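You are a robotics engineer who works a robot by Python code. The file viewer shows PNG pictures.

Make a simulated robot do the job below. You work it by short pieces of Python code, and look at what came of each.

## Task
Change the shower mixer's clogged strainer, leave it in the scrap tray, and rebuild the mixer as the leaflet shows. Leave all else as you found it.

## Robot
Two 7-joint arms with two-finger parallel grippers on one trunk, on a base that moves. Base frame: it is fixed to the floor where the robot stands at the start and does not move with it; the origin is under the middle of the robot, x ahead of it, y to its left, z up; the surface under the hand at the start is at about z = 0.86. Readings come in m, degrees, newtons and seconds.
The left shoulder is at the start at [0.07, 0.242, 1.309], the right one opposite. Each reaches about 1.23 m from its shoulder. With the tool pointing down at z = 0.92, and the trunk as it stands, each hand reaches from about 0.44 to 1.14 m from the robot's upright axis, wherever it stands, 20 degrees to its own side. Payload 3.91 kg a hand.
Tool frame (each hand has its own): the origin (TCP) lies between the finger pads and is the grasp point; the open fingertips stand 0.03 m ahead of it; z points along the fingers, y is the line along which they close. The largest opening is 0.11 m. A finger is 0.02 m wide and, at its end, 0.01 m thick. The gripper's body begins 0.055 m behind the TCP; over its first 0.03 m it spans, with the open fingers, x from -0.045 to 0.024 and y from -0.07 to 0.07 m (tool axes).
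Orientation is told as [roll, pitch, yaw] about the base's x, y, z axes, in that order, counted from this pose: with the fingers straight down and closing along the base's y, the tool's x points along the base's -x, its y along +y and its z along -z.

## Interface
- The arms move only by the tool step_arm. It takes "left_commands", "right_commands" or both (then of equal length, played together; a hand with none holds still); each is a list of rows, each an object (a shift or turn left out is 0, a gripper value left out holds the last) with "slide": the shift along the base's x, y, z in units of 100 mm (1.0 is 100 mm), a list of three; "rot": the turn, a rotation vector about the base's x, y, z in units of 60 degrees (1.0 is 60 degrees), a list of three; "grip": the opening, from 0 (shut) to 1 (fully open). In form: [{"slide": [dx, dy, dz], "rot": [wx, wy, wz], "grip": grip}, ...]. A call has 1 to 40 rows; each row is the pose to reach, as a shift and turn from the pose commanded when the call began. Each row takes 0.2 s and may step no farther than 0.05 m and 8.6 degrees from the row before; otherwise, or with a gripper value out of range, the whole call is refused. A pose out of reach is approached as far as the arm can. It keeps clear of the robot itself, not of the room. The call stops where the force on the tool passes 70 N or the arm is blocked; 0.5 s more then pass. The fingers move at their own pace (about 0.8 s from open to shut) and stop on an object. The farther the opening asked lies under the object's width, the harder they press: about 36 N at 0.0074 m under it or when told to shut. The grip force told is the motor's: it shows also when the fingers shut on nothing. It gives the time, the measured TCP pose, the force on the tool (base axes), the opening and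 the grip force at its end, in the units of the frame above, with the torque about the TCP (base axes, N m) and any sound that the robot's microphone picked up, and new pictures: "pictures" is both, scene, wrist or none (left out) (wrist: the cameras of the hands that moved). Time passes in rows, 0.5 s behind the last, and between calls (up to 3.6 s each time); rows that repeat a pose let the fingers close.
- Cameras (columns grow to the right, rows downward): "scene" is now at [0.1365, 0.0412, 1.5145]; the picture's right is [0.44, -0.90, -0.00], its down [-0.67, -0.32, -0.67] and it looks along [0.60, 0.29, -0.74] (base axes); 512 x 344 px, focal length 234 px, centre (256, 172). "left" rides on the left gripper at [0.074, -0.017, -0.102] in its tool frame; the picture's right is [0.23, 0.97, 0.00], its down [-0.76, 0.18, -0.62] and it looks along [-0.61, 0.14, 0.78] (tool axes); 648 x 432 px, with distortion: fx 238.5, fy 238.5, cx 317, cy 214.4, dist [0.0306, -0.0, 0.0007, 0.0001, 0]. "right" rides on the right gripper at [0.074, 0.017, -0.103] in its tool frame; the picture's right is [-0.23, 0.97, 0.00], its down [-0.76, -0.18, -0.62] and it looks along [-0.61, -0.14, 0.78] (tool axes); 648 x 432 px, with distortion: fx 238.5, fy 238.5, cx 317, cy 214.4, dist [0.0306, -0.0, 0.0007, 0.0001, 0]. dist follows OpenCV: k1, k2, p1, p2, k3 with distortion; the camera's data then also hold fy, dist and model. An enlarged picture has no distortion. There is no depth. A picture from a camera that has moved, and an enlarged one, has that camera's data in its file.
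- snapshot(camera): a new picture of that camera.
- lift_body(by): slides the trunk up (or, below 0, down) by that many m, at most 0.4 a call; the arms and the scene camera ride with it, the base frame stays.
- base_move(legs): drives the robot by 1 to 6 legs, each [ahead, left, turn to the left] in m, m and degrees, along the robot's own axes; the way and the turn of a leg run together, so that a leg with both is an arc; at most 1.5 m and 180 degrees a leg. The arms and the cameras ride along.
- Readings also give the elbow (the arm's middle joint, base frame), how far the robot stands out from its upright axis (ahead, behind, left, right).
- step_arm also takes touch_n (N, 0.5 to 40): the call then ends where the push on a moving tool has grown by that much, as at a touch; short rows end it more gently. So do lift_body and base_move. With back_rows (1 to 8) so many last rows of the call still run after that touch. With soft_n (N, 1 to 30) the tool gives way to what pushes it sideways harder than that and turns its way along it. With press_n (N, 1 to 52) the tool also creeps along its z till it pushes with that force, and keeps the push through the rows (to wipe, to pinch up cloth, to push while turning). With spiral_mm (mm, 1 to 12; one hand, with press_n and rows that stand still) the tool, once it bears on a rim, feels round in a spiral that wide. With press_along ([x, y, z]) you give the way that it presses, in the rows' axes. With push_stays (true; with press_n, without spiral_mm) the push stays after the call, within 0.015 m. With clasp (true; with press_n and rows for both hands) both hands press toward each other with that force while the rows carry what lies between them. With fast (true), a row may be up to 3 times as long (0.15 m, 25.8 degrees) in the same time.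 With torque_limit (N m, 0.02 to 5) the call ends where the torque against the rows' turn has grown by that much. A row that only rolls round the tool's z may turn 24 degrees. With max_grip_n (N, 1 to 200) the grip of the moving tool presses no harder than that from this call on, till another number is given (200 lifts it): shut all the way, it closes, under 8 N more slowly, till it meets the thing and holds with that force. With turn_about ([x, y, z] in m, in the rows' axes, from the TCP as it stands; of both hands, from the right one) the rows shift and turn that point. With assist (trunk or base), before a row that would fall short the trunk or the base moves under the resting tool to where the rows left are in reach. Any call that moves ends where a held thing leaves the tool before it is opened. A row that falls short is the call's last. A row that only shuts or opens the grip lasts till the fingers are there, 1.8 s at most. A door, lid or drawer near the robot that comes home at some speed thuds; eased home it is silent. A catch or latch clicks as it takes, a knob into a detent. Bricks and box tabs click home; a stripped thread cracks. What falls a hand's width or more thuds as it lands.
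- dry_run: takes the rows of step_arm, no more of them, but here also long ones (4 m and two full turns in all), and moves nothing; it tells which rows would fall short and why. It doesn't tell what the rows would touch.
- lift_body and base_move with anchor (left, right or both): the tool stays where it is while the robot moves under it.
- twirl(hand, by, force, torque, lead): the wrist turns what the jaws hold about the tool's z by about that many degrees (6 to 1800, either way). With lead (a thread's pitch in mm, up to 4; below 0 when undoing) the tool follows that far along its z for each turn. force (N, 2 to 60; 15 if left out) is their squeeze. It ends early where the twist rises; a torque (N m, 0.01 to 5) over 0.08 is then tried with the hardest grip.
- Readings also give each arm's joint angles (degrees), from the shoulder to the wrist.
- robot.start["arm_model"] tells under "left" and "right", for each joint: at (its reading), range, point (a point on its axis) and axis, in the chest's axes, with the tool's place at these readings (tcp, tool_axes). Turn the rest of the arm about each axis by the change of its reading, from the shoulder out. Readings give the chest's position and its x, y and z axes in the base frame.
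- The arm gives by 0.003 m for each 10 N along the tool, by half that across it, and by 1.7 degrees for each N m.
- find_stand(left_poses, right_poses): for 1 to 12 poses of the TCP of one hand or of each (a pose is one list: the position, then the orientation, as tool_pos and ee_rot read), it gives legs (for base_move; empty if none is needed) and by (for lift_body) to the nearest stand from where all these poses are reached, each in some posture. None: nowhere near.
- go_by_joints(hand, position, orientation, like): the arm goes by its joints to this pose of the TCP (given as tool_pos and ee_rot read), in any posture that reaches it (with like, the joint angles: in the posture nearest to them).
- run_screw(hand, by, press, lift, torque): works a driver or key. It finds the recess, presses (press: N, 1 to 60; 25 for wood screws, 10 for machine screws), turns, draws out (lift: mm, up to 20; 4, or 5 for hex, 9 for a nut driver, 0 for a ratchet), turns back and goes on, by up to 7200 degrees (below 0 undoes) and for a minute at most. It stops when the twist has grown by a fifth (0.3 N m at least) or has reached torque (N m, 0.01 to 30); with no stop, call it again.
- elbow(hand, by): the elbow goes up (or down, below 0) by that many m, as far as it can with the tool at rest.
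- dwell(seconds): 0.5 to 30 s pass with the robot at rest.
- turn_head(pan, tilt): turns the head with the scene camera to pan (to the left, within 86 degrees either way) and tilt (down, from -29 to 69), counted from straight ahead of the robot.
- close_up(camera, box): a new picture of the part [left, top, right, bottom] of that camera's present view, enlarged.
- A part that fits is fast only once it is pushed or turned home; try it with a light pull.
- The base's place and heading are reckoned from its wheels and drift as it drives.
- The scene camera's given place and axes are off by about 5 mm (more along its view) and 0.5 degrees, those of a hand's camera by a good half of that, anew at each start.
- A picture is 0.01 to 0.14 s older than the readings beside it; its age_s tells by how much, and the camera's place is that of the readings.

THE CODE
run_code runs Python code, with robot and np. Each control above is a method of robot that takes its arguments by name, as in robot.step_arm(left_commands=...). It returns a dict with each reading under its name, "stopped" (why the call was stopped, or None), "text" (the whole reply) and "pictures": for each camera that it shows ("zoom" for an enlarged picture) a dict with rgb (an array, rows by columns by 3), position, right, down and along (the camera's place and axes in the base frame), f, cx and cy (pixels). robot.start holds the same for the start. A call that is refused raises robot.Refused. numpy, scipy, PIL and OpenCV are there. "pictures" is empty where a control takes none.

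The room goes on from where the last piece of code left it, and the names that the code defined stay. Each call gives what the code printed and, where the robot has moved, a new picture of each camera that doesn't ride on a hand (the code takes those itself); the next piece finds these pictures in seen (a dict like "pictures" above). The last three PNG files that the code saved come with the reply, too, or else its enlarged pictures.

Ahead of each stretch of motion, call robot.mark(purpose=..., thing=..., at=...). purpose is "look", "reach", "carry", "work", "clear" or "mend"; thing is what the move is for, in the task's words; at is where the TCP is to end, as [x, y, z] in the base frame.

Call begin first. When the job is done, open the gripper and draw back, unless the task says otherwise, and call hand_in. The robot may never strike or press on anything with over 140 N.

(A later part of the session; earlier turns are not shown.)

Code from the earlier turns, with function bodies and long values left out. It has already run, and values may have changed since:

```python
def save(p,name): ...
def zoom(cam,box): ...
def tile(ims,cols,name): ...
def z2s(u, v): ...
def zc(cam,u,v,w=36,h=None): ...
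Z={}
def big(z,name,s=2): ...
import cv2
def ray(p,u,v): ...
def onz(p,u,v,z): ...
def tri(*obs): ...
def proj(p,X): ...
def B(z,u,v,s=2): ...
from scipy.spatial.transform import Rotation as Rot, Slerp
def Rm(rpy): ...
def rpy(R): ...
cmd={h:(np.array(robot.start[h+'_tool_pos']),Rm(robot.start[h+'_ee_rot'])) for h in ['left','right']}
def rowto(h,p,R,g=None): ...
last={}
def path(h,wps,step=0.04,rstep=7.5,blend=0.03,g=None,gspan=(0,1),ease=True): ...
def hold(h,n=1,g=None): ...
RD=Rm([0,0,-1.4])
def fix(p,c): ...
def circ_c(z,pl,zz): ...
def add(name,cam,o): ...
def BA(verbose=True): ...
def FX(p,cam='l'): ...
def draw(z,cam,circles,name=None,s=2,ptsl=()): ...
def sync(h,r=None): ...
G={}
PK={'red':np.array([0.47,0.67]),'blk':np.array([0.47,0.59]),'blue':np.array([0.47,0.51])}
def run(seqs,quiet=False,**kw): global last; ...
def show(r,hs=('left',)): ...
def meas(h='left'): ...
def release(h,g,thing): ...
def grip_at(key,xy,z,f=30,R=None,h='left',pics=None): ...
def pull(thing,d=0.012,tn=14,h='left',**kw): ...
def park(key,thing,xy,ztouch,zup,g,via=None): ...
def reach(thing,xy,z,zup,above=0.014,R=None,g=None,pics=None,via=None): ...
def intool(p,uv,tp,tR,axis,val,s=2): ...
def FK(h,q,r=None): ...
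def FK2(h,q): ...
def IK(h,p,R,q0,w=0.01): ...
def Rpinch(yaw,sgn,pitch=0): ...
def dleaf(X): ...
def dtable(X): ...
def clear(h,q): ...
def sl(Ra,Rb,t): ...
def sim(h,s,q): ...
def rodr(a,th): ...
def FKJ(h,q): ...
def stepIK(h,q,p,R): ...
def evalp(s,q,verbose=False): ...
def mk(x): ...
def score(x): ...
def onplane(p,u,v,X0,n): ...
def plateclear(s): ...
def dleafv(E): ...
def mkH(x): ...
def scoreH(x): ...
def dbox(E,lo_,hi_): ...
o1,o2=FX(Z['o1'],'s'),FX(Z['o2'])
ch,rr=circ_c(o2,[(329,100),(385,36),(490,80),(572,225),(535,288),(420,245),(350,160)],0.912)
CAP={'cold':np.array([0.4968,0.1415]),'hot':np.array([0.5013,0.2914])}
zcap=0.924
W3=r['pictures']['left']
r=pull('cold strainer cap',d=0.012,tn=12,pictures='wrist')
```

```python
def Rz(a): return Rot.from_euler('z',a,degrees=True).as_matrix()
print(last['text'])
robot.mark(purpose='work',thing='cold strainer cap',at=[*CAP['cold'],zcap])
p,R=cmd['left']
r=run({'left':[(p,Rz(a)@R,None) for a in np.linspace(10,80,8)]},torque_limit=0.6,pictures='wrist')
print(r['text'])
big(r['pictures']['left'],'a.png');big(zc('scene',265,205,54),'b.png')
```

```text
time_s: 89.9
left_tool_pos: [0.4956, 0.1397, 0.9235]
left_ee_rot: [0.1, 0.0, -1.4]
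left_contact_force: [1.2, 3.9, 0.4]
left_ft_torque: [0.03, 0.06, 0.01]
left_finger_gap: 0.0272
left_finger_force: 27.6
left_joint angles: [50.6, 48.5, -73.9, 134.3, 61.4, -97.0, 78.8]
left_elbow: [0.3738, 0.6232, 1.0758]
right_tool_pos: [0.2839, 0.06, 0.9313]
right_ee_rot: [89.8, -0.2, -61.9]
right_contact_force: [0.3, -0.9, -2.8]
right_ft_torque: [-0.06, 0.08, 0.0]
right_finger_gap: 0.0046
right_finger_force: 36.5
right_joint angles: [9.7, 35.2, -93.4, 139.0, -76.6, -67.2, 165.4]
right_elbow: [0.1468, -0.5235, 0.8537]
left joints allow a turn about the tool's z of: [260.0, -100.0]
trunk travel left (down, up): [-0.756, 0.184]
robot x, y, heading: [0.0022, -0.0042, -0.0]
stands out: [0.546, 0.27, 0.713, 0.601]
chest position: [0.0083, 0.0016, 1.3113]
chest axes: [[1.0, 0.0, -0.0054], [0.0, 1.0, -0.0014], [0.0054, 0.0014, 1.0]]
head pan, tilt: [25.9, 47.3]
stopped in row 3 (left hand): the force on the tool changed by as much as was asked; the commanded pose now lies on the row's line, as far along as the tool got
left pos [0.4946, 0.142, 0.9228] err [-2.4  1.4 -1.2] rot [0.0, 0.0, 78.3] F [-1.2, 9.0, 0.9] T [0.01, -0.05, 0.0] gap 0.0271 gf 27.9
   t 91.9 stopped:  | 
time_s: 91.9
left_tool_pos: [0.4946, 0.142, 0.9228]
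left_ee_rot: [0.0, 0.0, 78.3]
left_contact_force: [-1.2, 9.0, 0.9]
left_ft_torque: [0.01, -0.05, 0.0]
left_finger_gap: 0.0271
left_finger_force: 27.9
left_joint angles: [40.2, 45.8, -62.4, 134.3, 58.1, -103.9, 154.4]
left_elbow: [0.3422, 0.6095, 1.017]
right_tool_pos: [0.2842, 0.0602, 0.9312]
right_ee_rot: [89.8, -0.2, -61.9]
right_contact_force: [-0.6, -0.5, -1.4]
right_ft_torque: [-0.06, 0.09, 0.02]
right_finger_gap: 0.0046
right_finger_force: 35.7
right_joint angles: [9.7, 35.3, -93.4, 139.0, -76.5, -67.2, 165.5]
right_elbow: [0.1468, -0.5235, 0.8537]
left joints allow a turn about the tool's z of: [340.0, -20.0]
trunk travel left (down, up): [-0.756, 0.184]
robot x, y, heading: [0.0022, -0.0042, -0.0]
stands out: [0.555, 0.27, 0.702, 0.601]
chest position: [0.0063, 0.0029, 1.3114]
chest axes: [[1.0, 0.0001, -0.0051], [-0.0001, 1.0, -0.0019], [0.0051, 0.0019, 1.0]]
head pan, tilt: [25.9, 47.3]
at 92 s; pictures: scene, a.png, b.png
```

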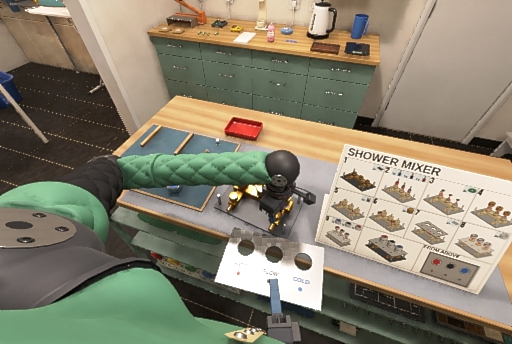

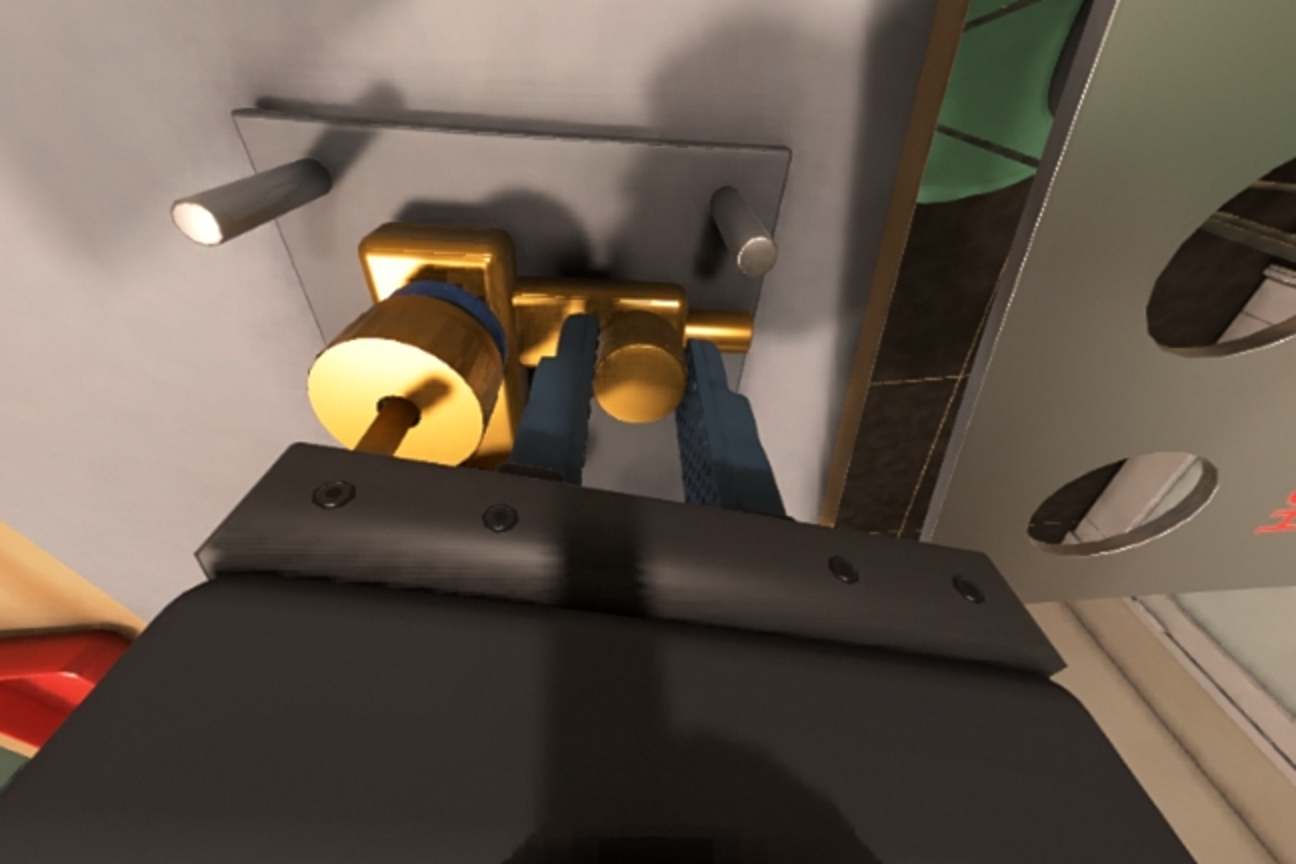

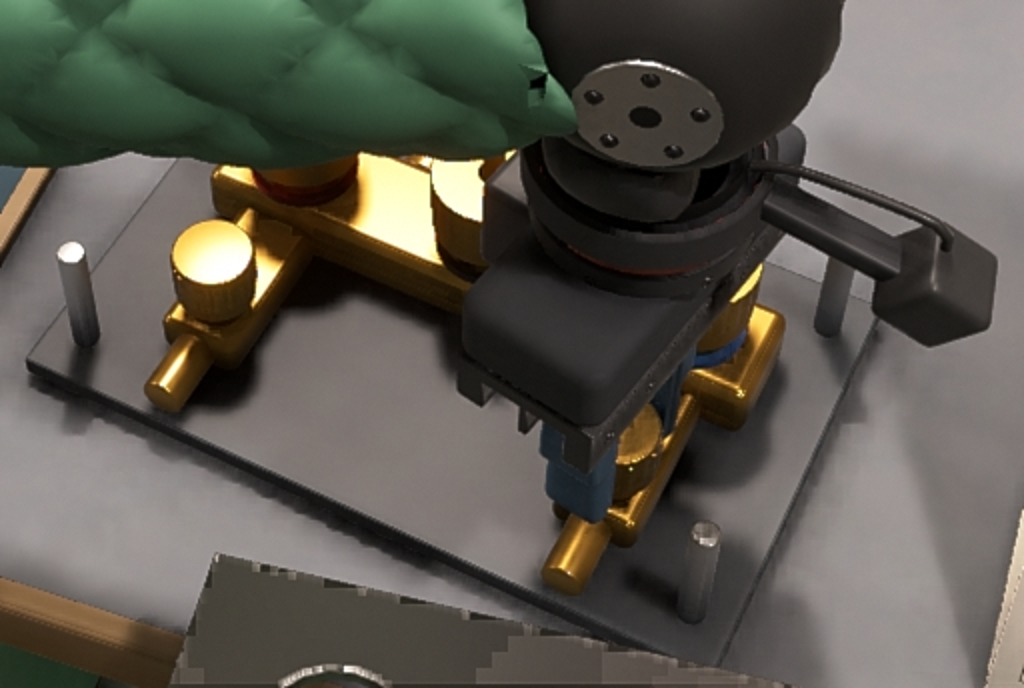

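```python
p,R=cmd['left']
r=run({'left':[(p+[-0.0003,0.0012,0.0003],R,None)]})
r=robot.twirl(hand='left',by=-720,force=25,lead=-2.0);last=r
print(r['text'])
big(robot.snapshot(camera='left')['pictures']['left'],'a.png');big(zc('scene',265,205,54),'b.png')
```

```text
left pos [0.4946, 0.142, 0.9228] err [-2.1  0.2 -1.5] rot [0.1, 0.0, 78.4] F [-0.7, 4.5, 0.4] T [0.01, -0.1, -0.03] gap 0.0271 gf 28.1
   t 92.2 stopped:  | 
time_s: 148.5
left_tool_pos: [0.4945, 0.1413, 0.9269]
left_ee_rot: [0.0, -0.6, 79.1]
left_contact_force: [-0.2, -0.1, 0.0]
left_mean force: [-0.05, -0.07, 0.29]
left_ft_torque: [-0.01, 0.0, 0.0]
left_finger_gap: 0.0422
left_finger_force: 0.0
left_joint angles: [26.7, 38.3, -46.5, 134.5, 50.7, -115.7, 147.1]
left_elbow: [0.2902, 0.5562, 0.9282]
right_tool_pos: [0.2842, 0.0596, 0.9314]
right_ee_rot: [89.8, -0.2, -61.9]
right_contact_force: [-0.3, -0.1, -2.1]
right_mean force: [-0.29, -0.12, -1.76]
right_ft_torque: [-0.07, 0.04, 0.05]
right_finger_gap: 0.0046
right_finger_force: 35.3
right_joint angles: [9.7, 35.2, -93.4, 139.0, -76.4, -67.2, 165.3]
right_elbow: [0.1471, -0.5234, 0.855]
trunk travel left (down, up): [-0.757, 0.183]
robot x, y, heading: [0.0022, -0.0042, -0.0]
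stands out: [0.555, 0.27, 0.653, 0.602]
chest position: [0.0059, 0.0018, 1.311]
chest axes: [[1.0, 0.0, -0.0048], [0.0, 1.0, -0.0006], [0.0048, 0.0006, 1.0]]
head pan, tilt: [25.9, 47.3]
fingers rolled: -720.0
strokes: 5
at 149 s; pictures: scene, a.png, b.png
```

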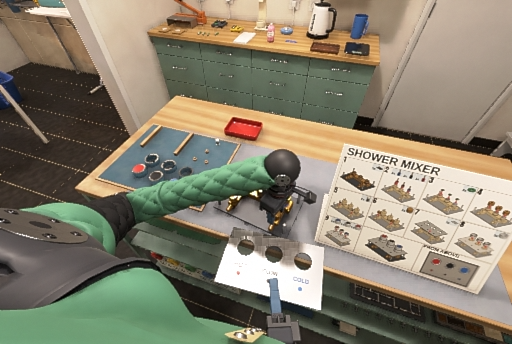

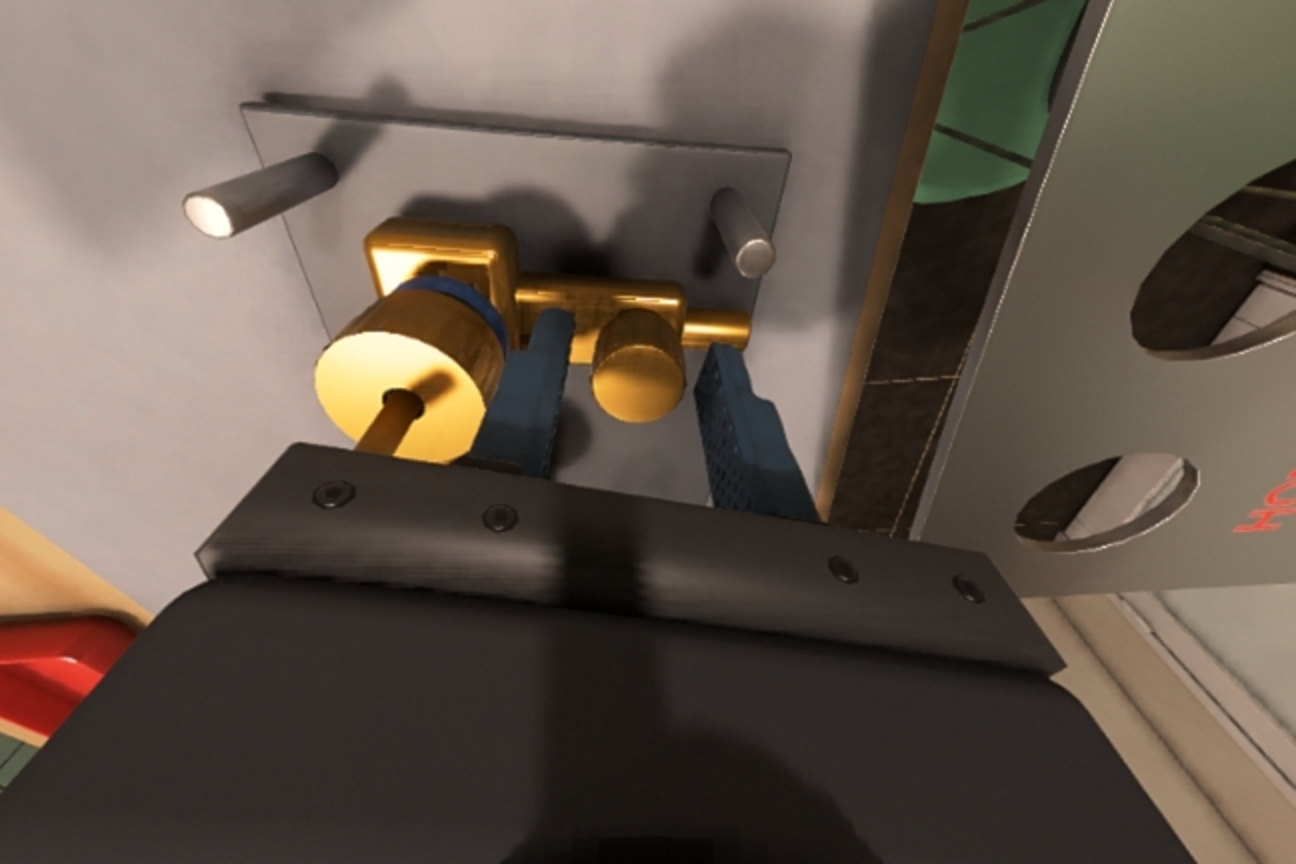

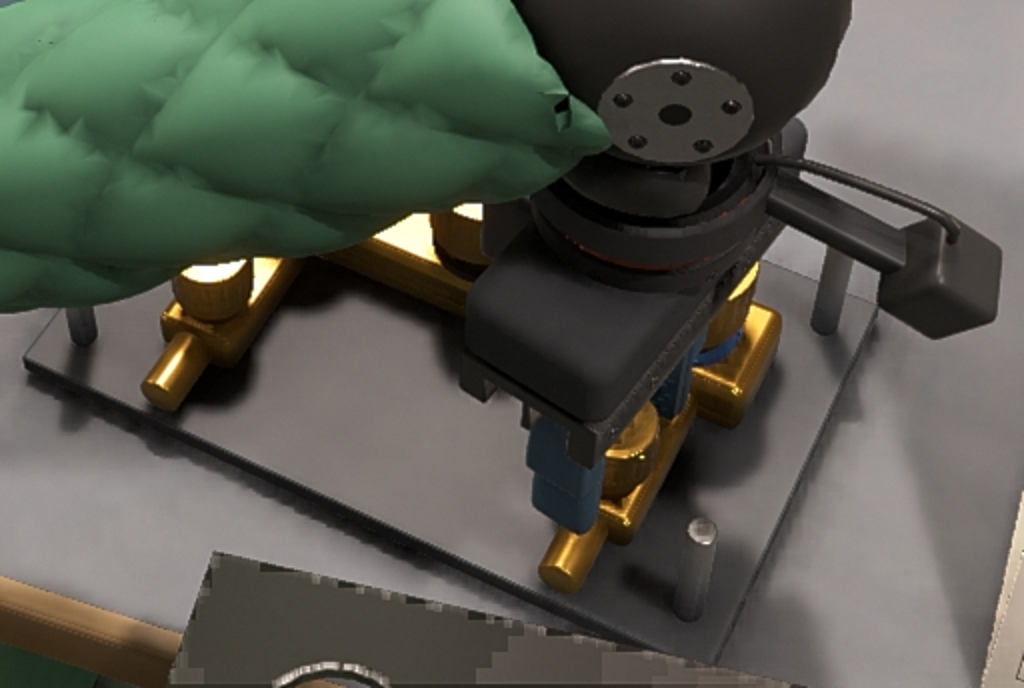

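```python
Z['cap2']=zc('left',320,175,60)
cxy=np.array([0.496,0.141])
draw(Z['cap2'],'l',[(cxy,0.0135,0.915),(cxy,0.0135,0.895)],'a.png')
Z['cap2s']=zc('scene',277,214,24)
draw(Z['cap2s'],'s',[(cxy,0.0135,0.915),(cxy,0.0135,0.895),(CAP['hot'],0.0135,0.911)],'b.png')
Z['elb']=zc('scene',110,200,110);big(Z['elb'],'c.png')
```

```text
at 149 s; pictures: a.png, b.png, c.png
```

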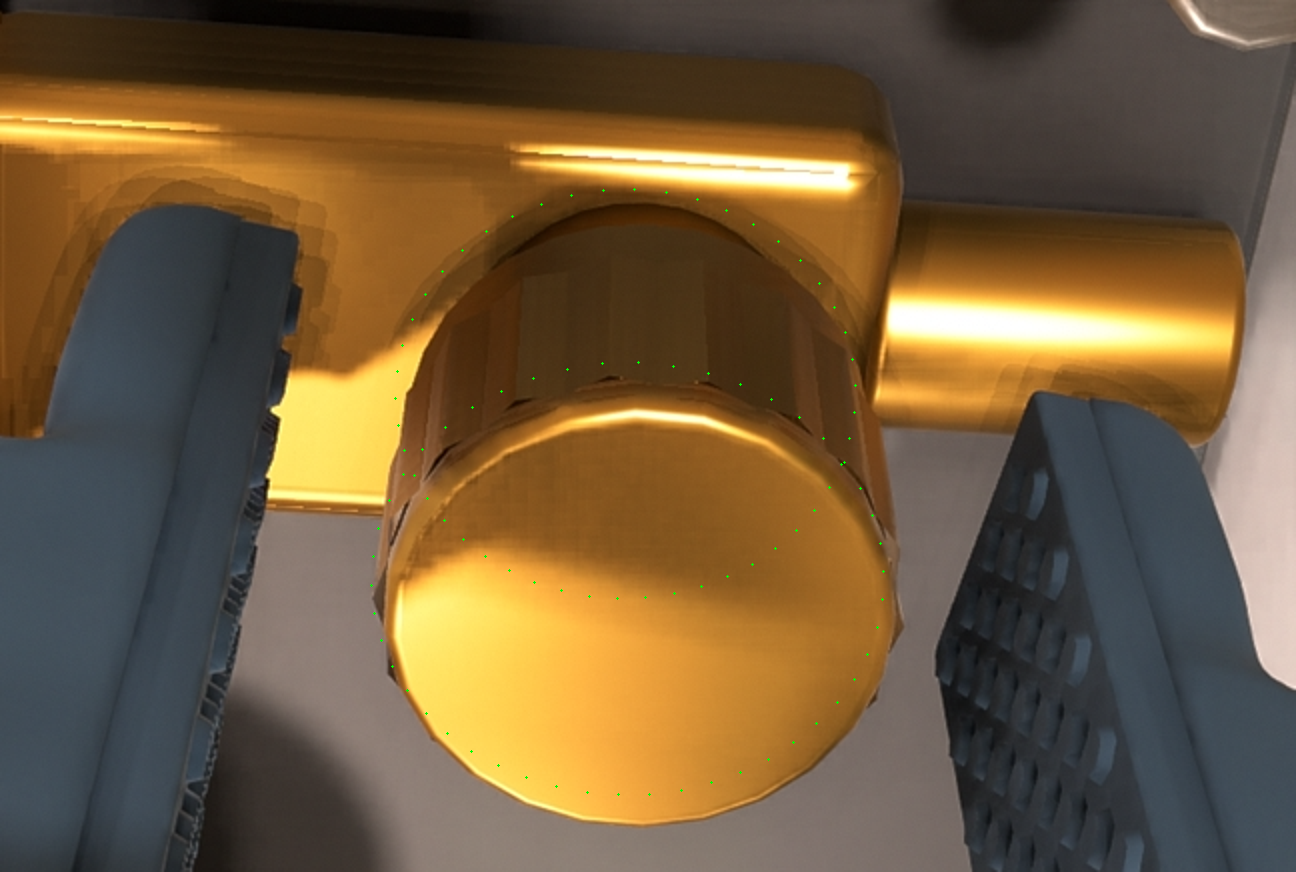

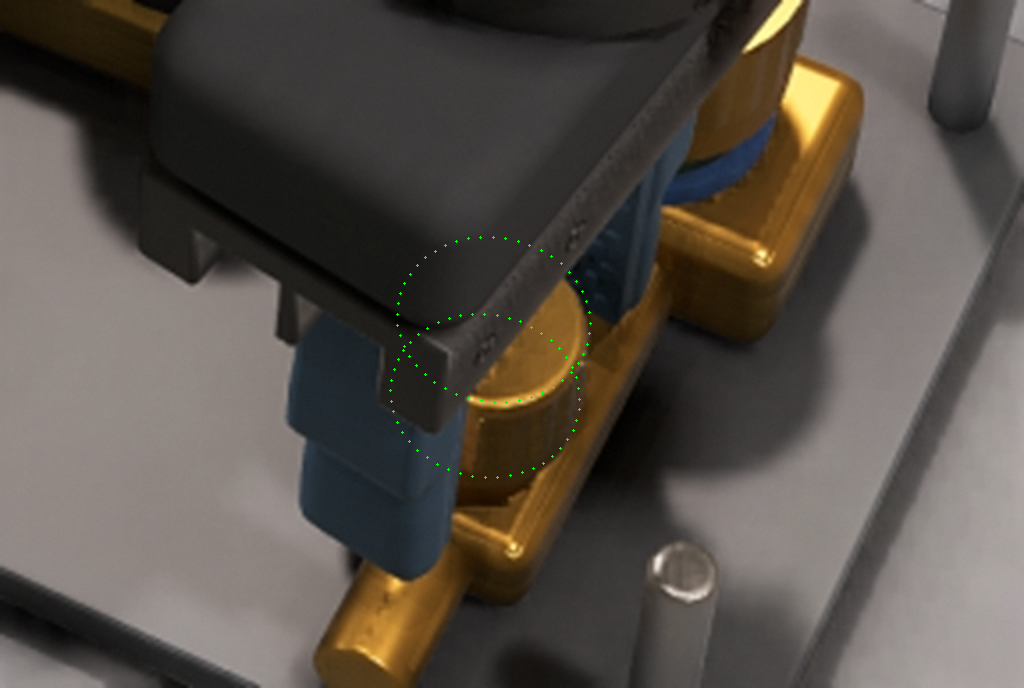

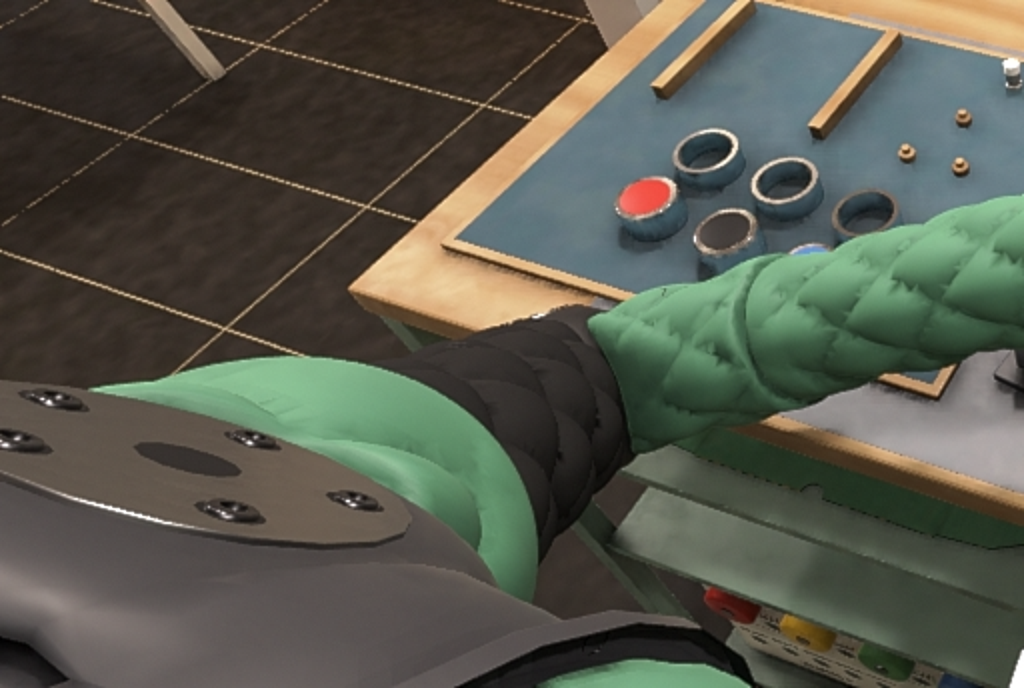

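```python
cmd['left']=(meas(),Rm(last['left_ee_rot']))
def roll(h,deg,dz=0.0,g=None,step=22,dxy=(0,0)):
    p,R=cmd[h];n=int(np.ceil(abs(deg)/step))+1
    w=np.ones(n);w[0]=0.5;w[-1]=0.5;t=np.cumsum(w)/w.sum()
    return [(p+np.array([dxy[0],dxy[1],dz])*a,Rz(deg*a)@R,g) for a in t]
s=roll('left',-290,g=0.037)
print(robot.dry_run(left_commands=[rowto('left',*v) for v in s])['text'])
robot.mark(purpose='work',thing='cold strainer cap',at=[float(v) for v in cmd['left'][0]])
r=run({'left':s},pictures='wrist');print(r['left_joint angles'],r['left_elbow'],[l for l in r['text'].split('\n') if 'allow' in l])
big(r['pictures']['left'],'a.png')
```

```text
left hand would fall short: row 10, 11, 12, 13, 14, 15 (row 10: joint 6, 7 at its end (1 is at the shoulder); short by 0.002 m and 137.0 degrees; another posture of the arm reaches the last pose; with assist the robot looks for a place from which the rows are in reach)
left pos [0.4943, 0.1415, 0.9289] err [-0.2  0.2  2. ] rot [0.0, -0.7, 148.8] F [-0.5, -0.5, 0.2] T [0.0, -0.01, 0.01] gap 0.0374 gf 0.0
   t 152.0 stopped:  | 
[66.3, 50.0, -90.7, 134.4, 66.1, -87.8, -126.1] [0.4161, 0.6328, 1.1589] ["left joints allow a turn about the tool's z of: [50.0, -310.0]"]
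at 152 s; pictures: scene, a.png
```

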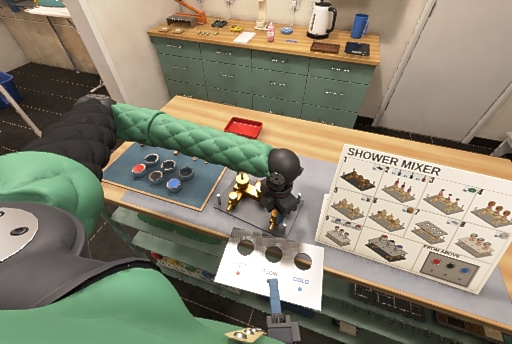

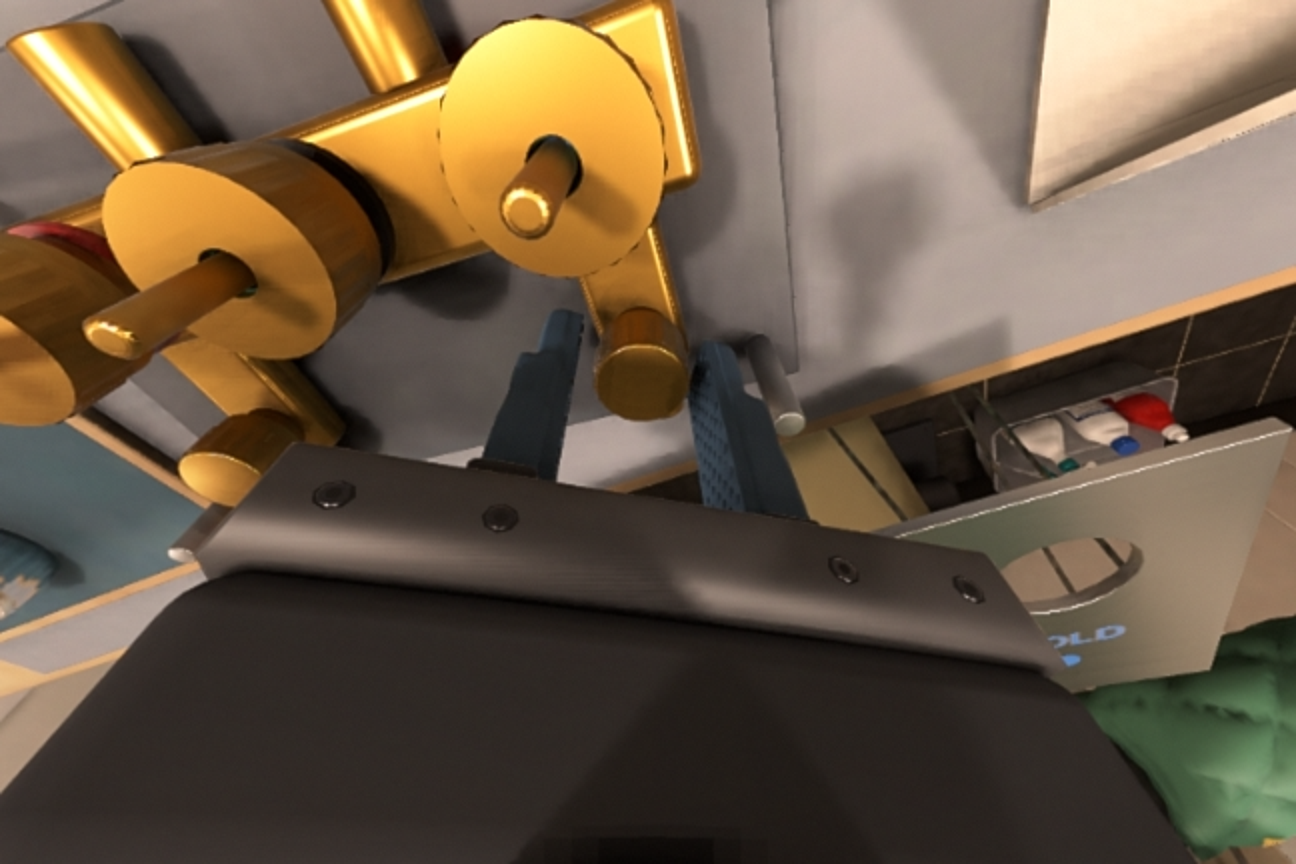

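```python
def roll_to(h,yaw0,yaw1,p1,g=None,step=22):
    p,R=cmd[h];deg=yaw1-yaw0;n=int(np.ceil(abs(deg)/step))+1
    w=np.ones(n);w[0]=0.5;w[-1]=0.5;t=np.cumsum(w)/w.sum()
    return [(p+(np.array(p1)-p)*a,Rm([0,0,yaw0+deg*a]),g) for a in t]
p=cmd['left'][0]+[0,-0.0003,-0.001]
r=run({'left':[(p,Rm([0,0,-211]),None),(p,Rm([0,0,-211]),0.0)]},max_grip_n=25)
s=roll_to('left',-211,-1.4,p+[0.0005,0,0.0032])
r=run({'left':s+[s[-1]]},pictures='wrist');print(r['left_joint angles'],r['left_elbow'])
big(r['pictures']['left'],'a.png')
```

```text
left pos [0.4941, 0.1412, 0.9255] err [-0.4  0.2 -0.4] rot [0.0, -0.1, 148.9] F [0.4, -2.1, -0.4] T [0.05, -0.09, 0.06] gap 0.0262 gf 21.6
   t 153.4 stopped:  | 
left pos [0.4934, 0.1416, 0.9268] err [-1.6  0.6 -2.3] rot [-0.1, 0.3, -1.3] F [-4.5, -4.7, -9.6] T [-0.02, -0.07, -0.03] gap 0.0262 gf 21.1
   t 156.0 stopped:  | 
[41.5, 46.3, -63.4, 134.5, 59.0, -103.2, 75.4] [0.3462, 0.6076, 1.029]
at 156 s; pictures: scene, a.png
```

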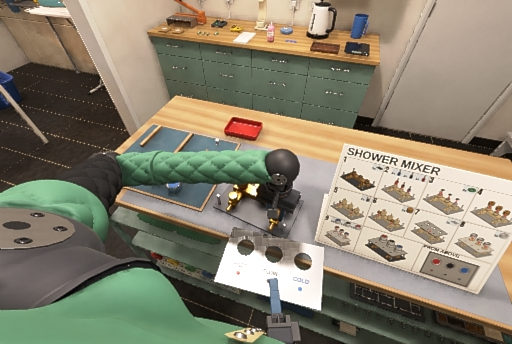

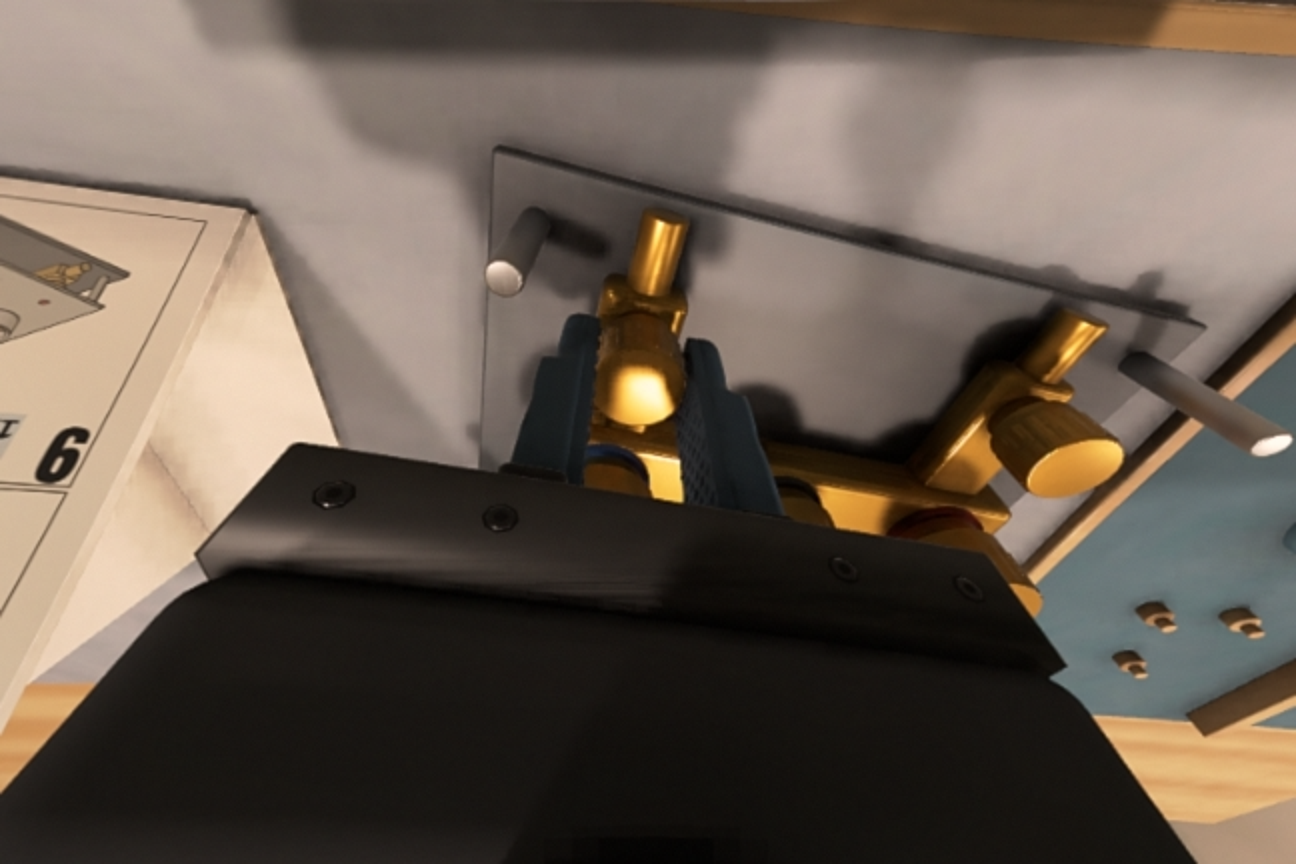

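```python
def crop_at(z,cam,X,half=130,s=4):
    u,v=proj(FX(z,cam),X);k=z['f']/2500.
    M=np.array([[s/k,0,half*s-u*s/k],[0,s/k,half*s-v*s/k]])
    return cv2.warpAffine(np.asarray(z['rgb']).astype(np.uint8),M,(2*half*s,2*half*s),flags=cv2.INTER_CUBIC)
a=crop_at(Z['cc'],'s',[0.496,0.141,0.895],100,3);b=crop_at(Z['cap2s'],'s',[0.496,0.141,0.895],100,3)
for im in (a,b):
    for y in range(0,600,50): cv2.line(im,(0,y),(20,y),(0,255,0),1)
tile([a,b],2,'a.png')
Z['cap3']=zc('left',320,165,70);big(Z['cap3'],'b.png')
print(proj(FX(Z['cc'],'s'),[[0.496,0.141,0.91],[0.496,0.141,0.911]])*3*2500/Z['cc']['f'])
```

```text
[[758.8835 349.6433]
 [759.5861 343.8693]]
at 156 s; pictures: a.png, b.png
```

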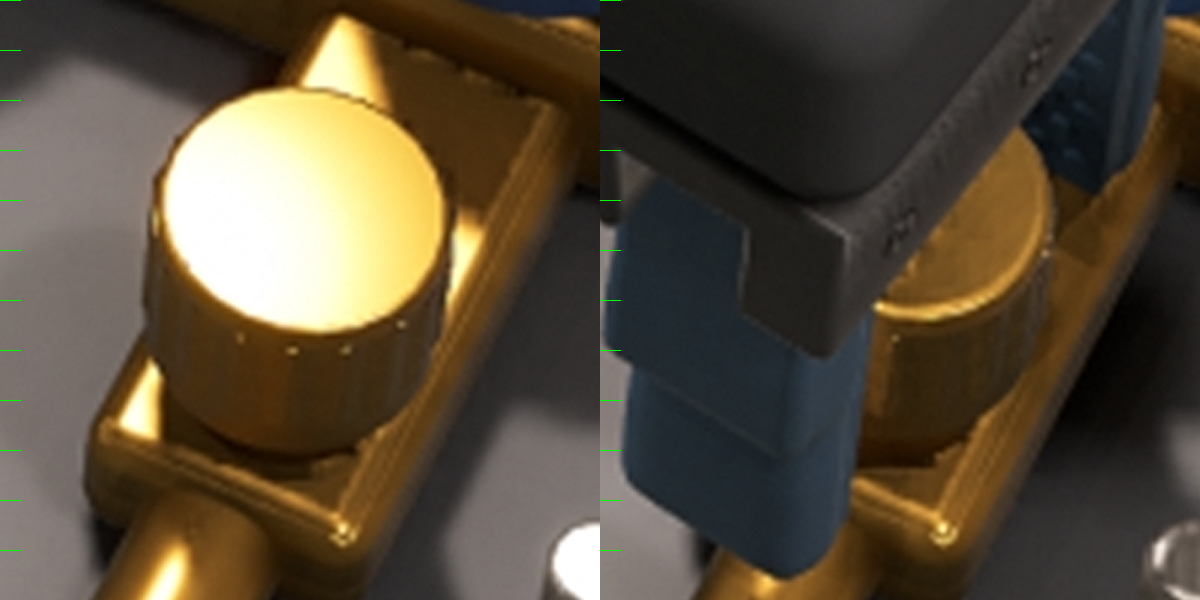

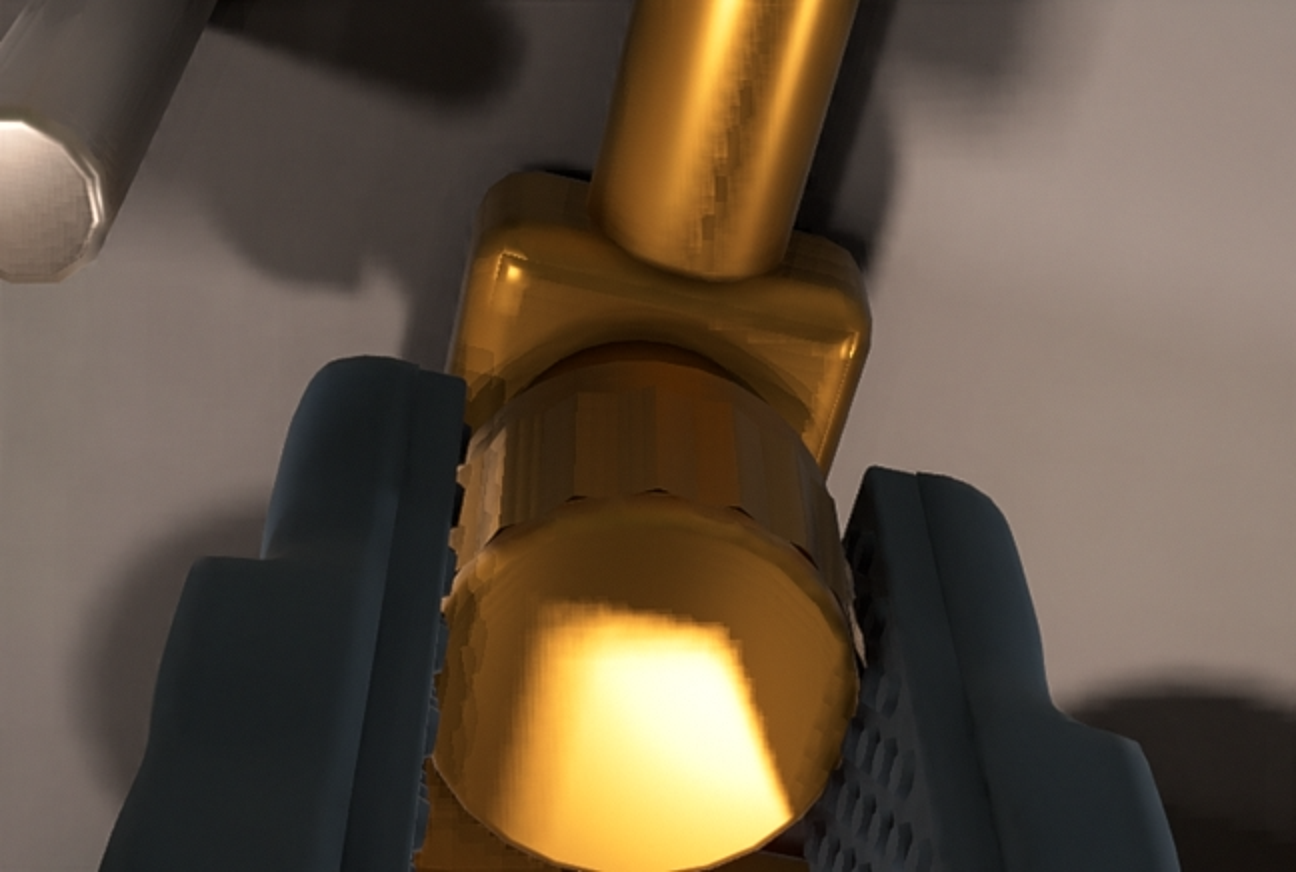

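```python
turned=1010
def unstroke(cxy,z,dz=0.0024,y0=-241,y1=-1.4):
    p=np.array([*cxy,z])
    s=[(cmd['left'][0]*0.3+p*0.7,cmd['left'][1],0.036)]
    r=run({'left':s+hold('left',0)+[(s[0][0],s[0][1],0.036)]},quiet=True)
    s=roll_to('left',y1,y0,p)
    r=run({'left':s+[(s[-1][0],s[-1][1],0.0)]},max_grip_n=25)
    s=roll_to('left',y0,y1,p+[0,0,dz])
    r=run({'left':s+[s[-1]]});print(r['left_joint angles'],r['left_elbow'])
    return r
cxy=np.array([0.4945,0.1404])
r=unstroke(cxy,0.9262);turned+=240
Z['cap4']=zc('left',320,165,70);big(Z['cap4'],'b.png')
```

```text
left pos [0.4951, 0.1411, 0.9267] err [0.6 0.7 0.5] rot [0.1, -0.1, 119.0] F [0.6, -1.8, 0.7] T [0.07, -0.06, -0.01] gap 0.0268 gf 20.7
   t 161.0 stopped:  | 
left pos [0.4952, 0.1417, 0.9295] err [0.7 1.3 0.9] rot [0.0, 0.2, -1.4] F [-1.4, 1.6, -0.1] T [0.03, 0.03, -0.03] gap 0.0267 gf 20.6
   t 163.8 stopped:  | 
[42.0, 46.2, -63.6, 134.6, 59.3, -103.3, 75.6] [0.3502, 0.6113, 1.026]
at 164 s; pictures: scene, b.png
```

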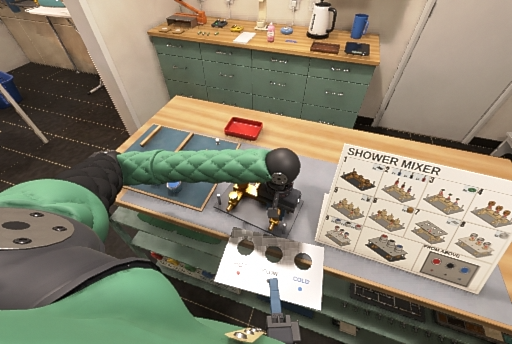

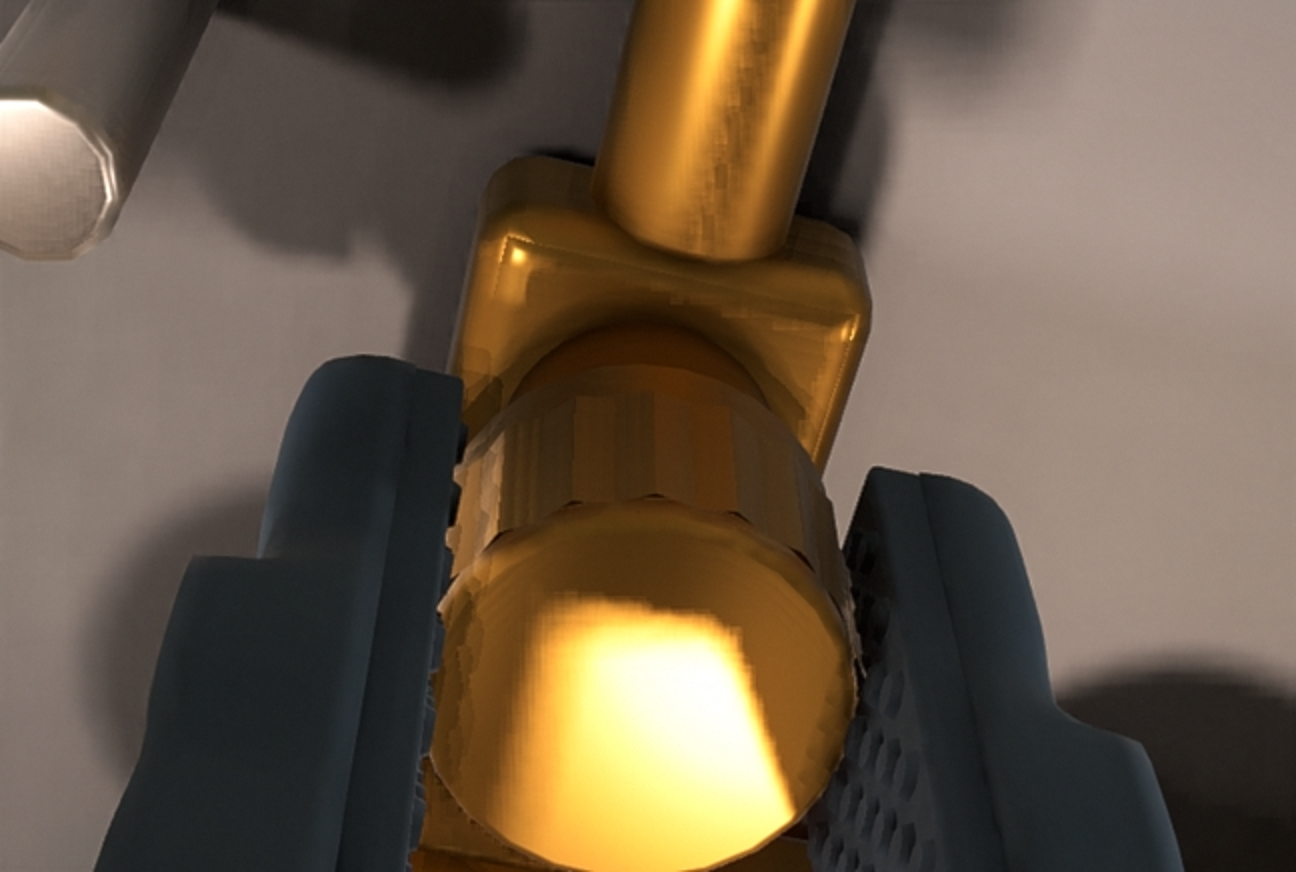

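```python
G['cap_cold'].update(free_cmd=cmd['left'][0].copy(),free_meas=meas())
r=pull('cold strainer cap',d=0.022,tn=8,pictures='wrist')
Z['cap5']=zc('left',320,150,70);big(Z['cap5'],'b.png');big(zc('scene',277,212,24),'a.png')
```

```text
left pos [0.4957, 0.1411, 0.9508] err [1.2 0.7 0.2] rot [0.0, 0.1, -1.6] F [0.1, 0.4, 0.0] T [0.0, 0.0, 0.0] gap 0.0266 gf 21.0
   t 165.1 stopped:  |
at 165 s; pictures: scene, b.png, a.png
```

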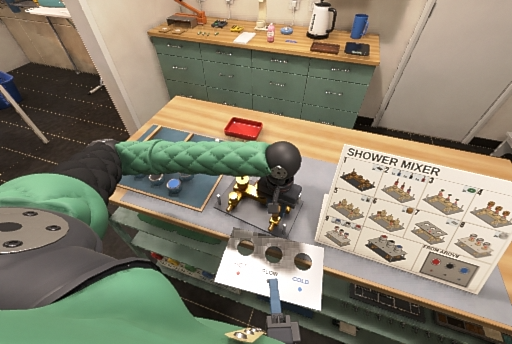

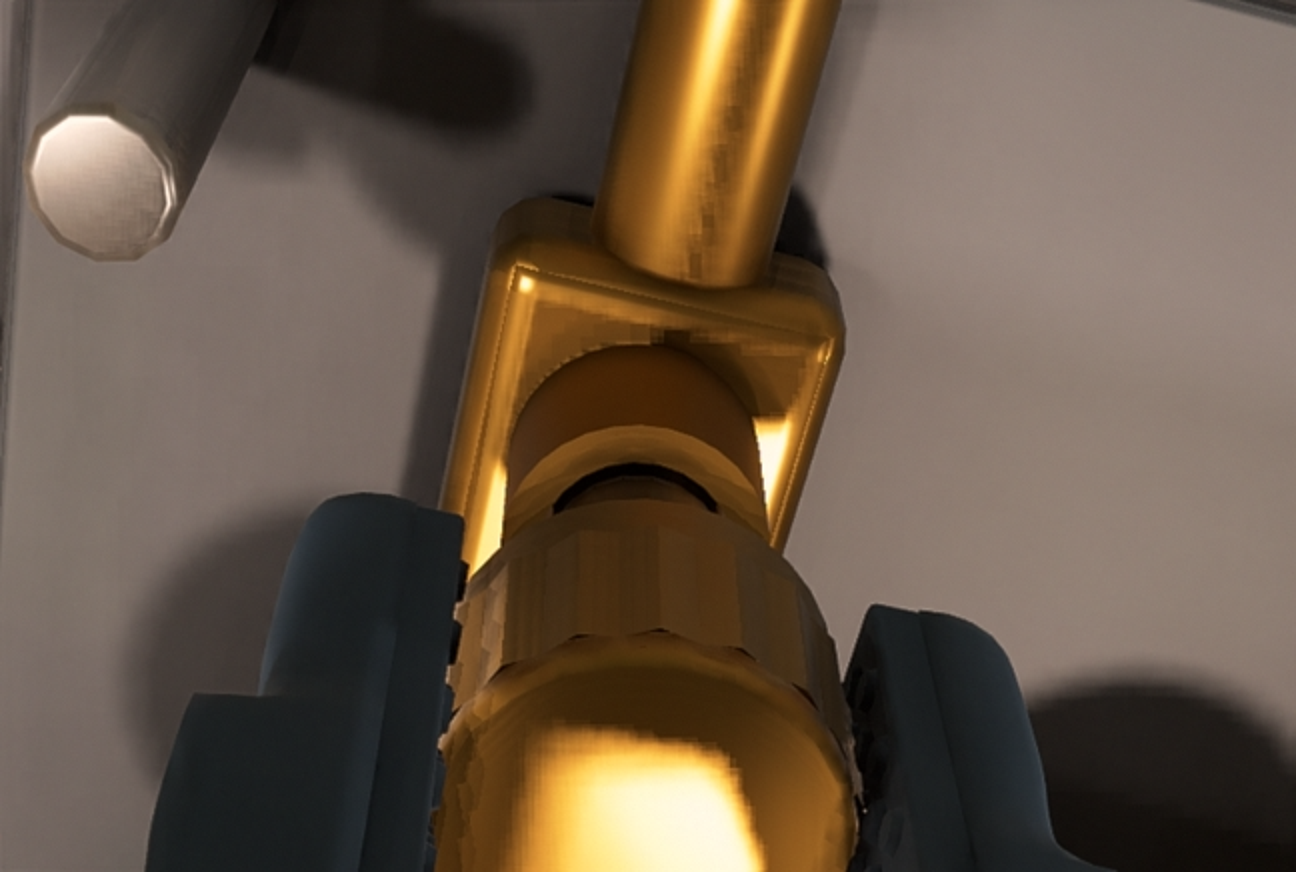

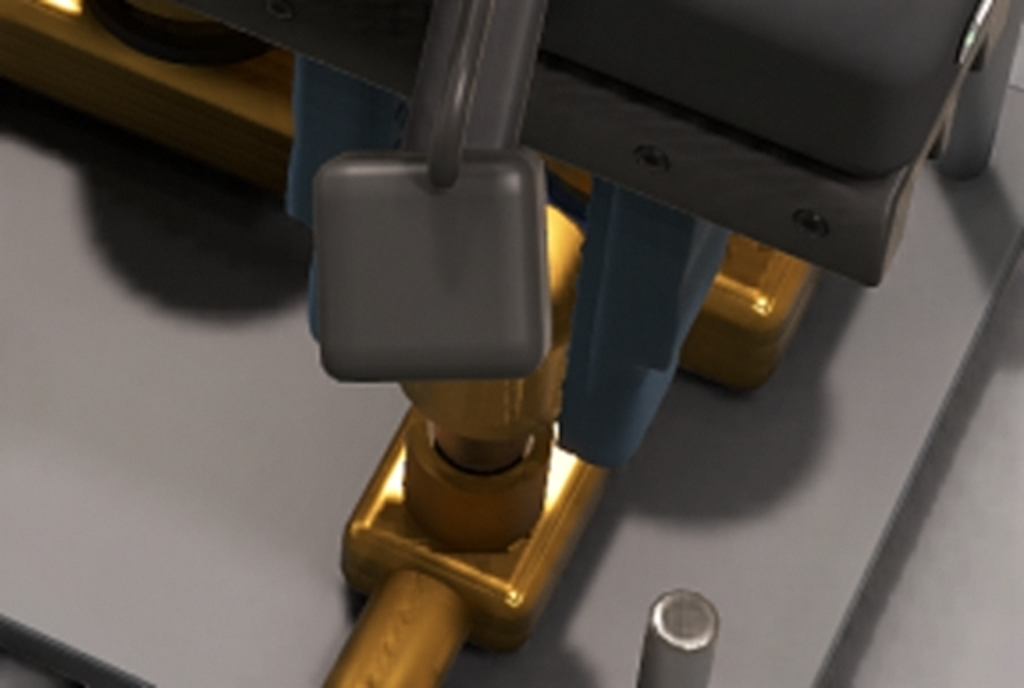

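```python
PK['cap_cold']=np.array([0.50,0.437])
park('cap_cold','cold strainer cap',PK['cap_cold'],0.896,0.995,0.040,via=[0.50,0.385,0.995])
Z['str1']=zc('scene',277,214,22);big(Z['str1'],'a.png')
Z['new1']=zc('scene',218,141,22);big(Z['new1'],'b.png')
```

```text
left pos [0.5002, 0.4356, 0.9031] err [ 0.2 -1.4  2.1] rot [0.0, 0.1, -1.6] F [0.4, -0.9, -0.5] T [0.03, 0.02, 0.03] gap 0.0266 gf 20.7
   t 167.8 stopped:  | 
left pos [0.5002, 0.4372, 0.8977] err [0.2 0.2 0. ] rot [-0.1, 0.1, -1.6] F [0.1, -0.7, 0.2] T [-0.01, -0.01, 0.04] gap 0.0266 gf 20.8
   t 169.0 stopped: stopped in row 4 (left hand): the force on the tool changed by as much as was asked; the commanded pose now li |
at 170 s; pictures: scene, a.png, b.png
```

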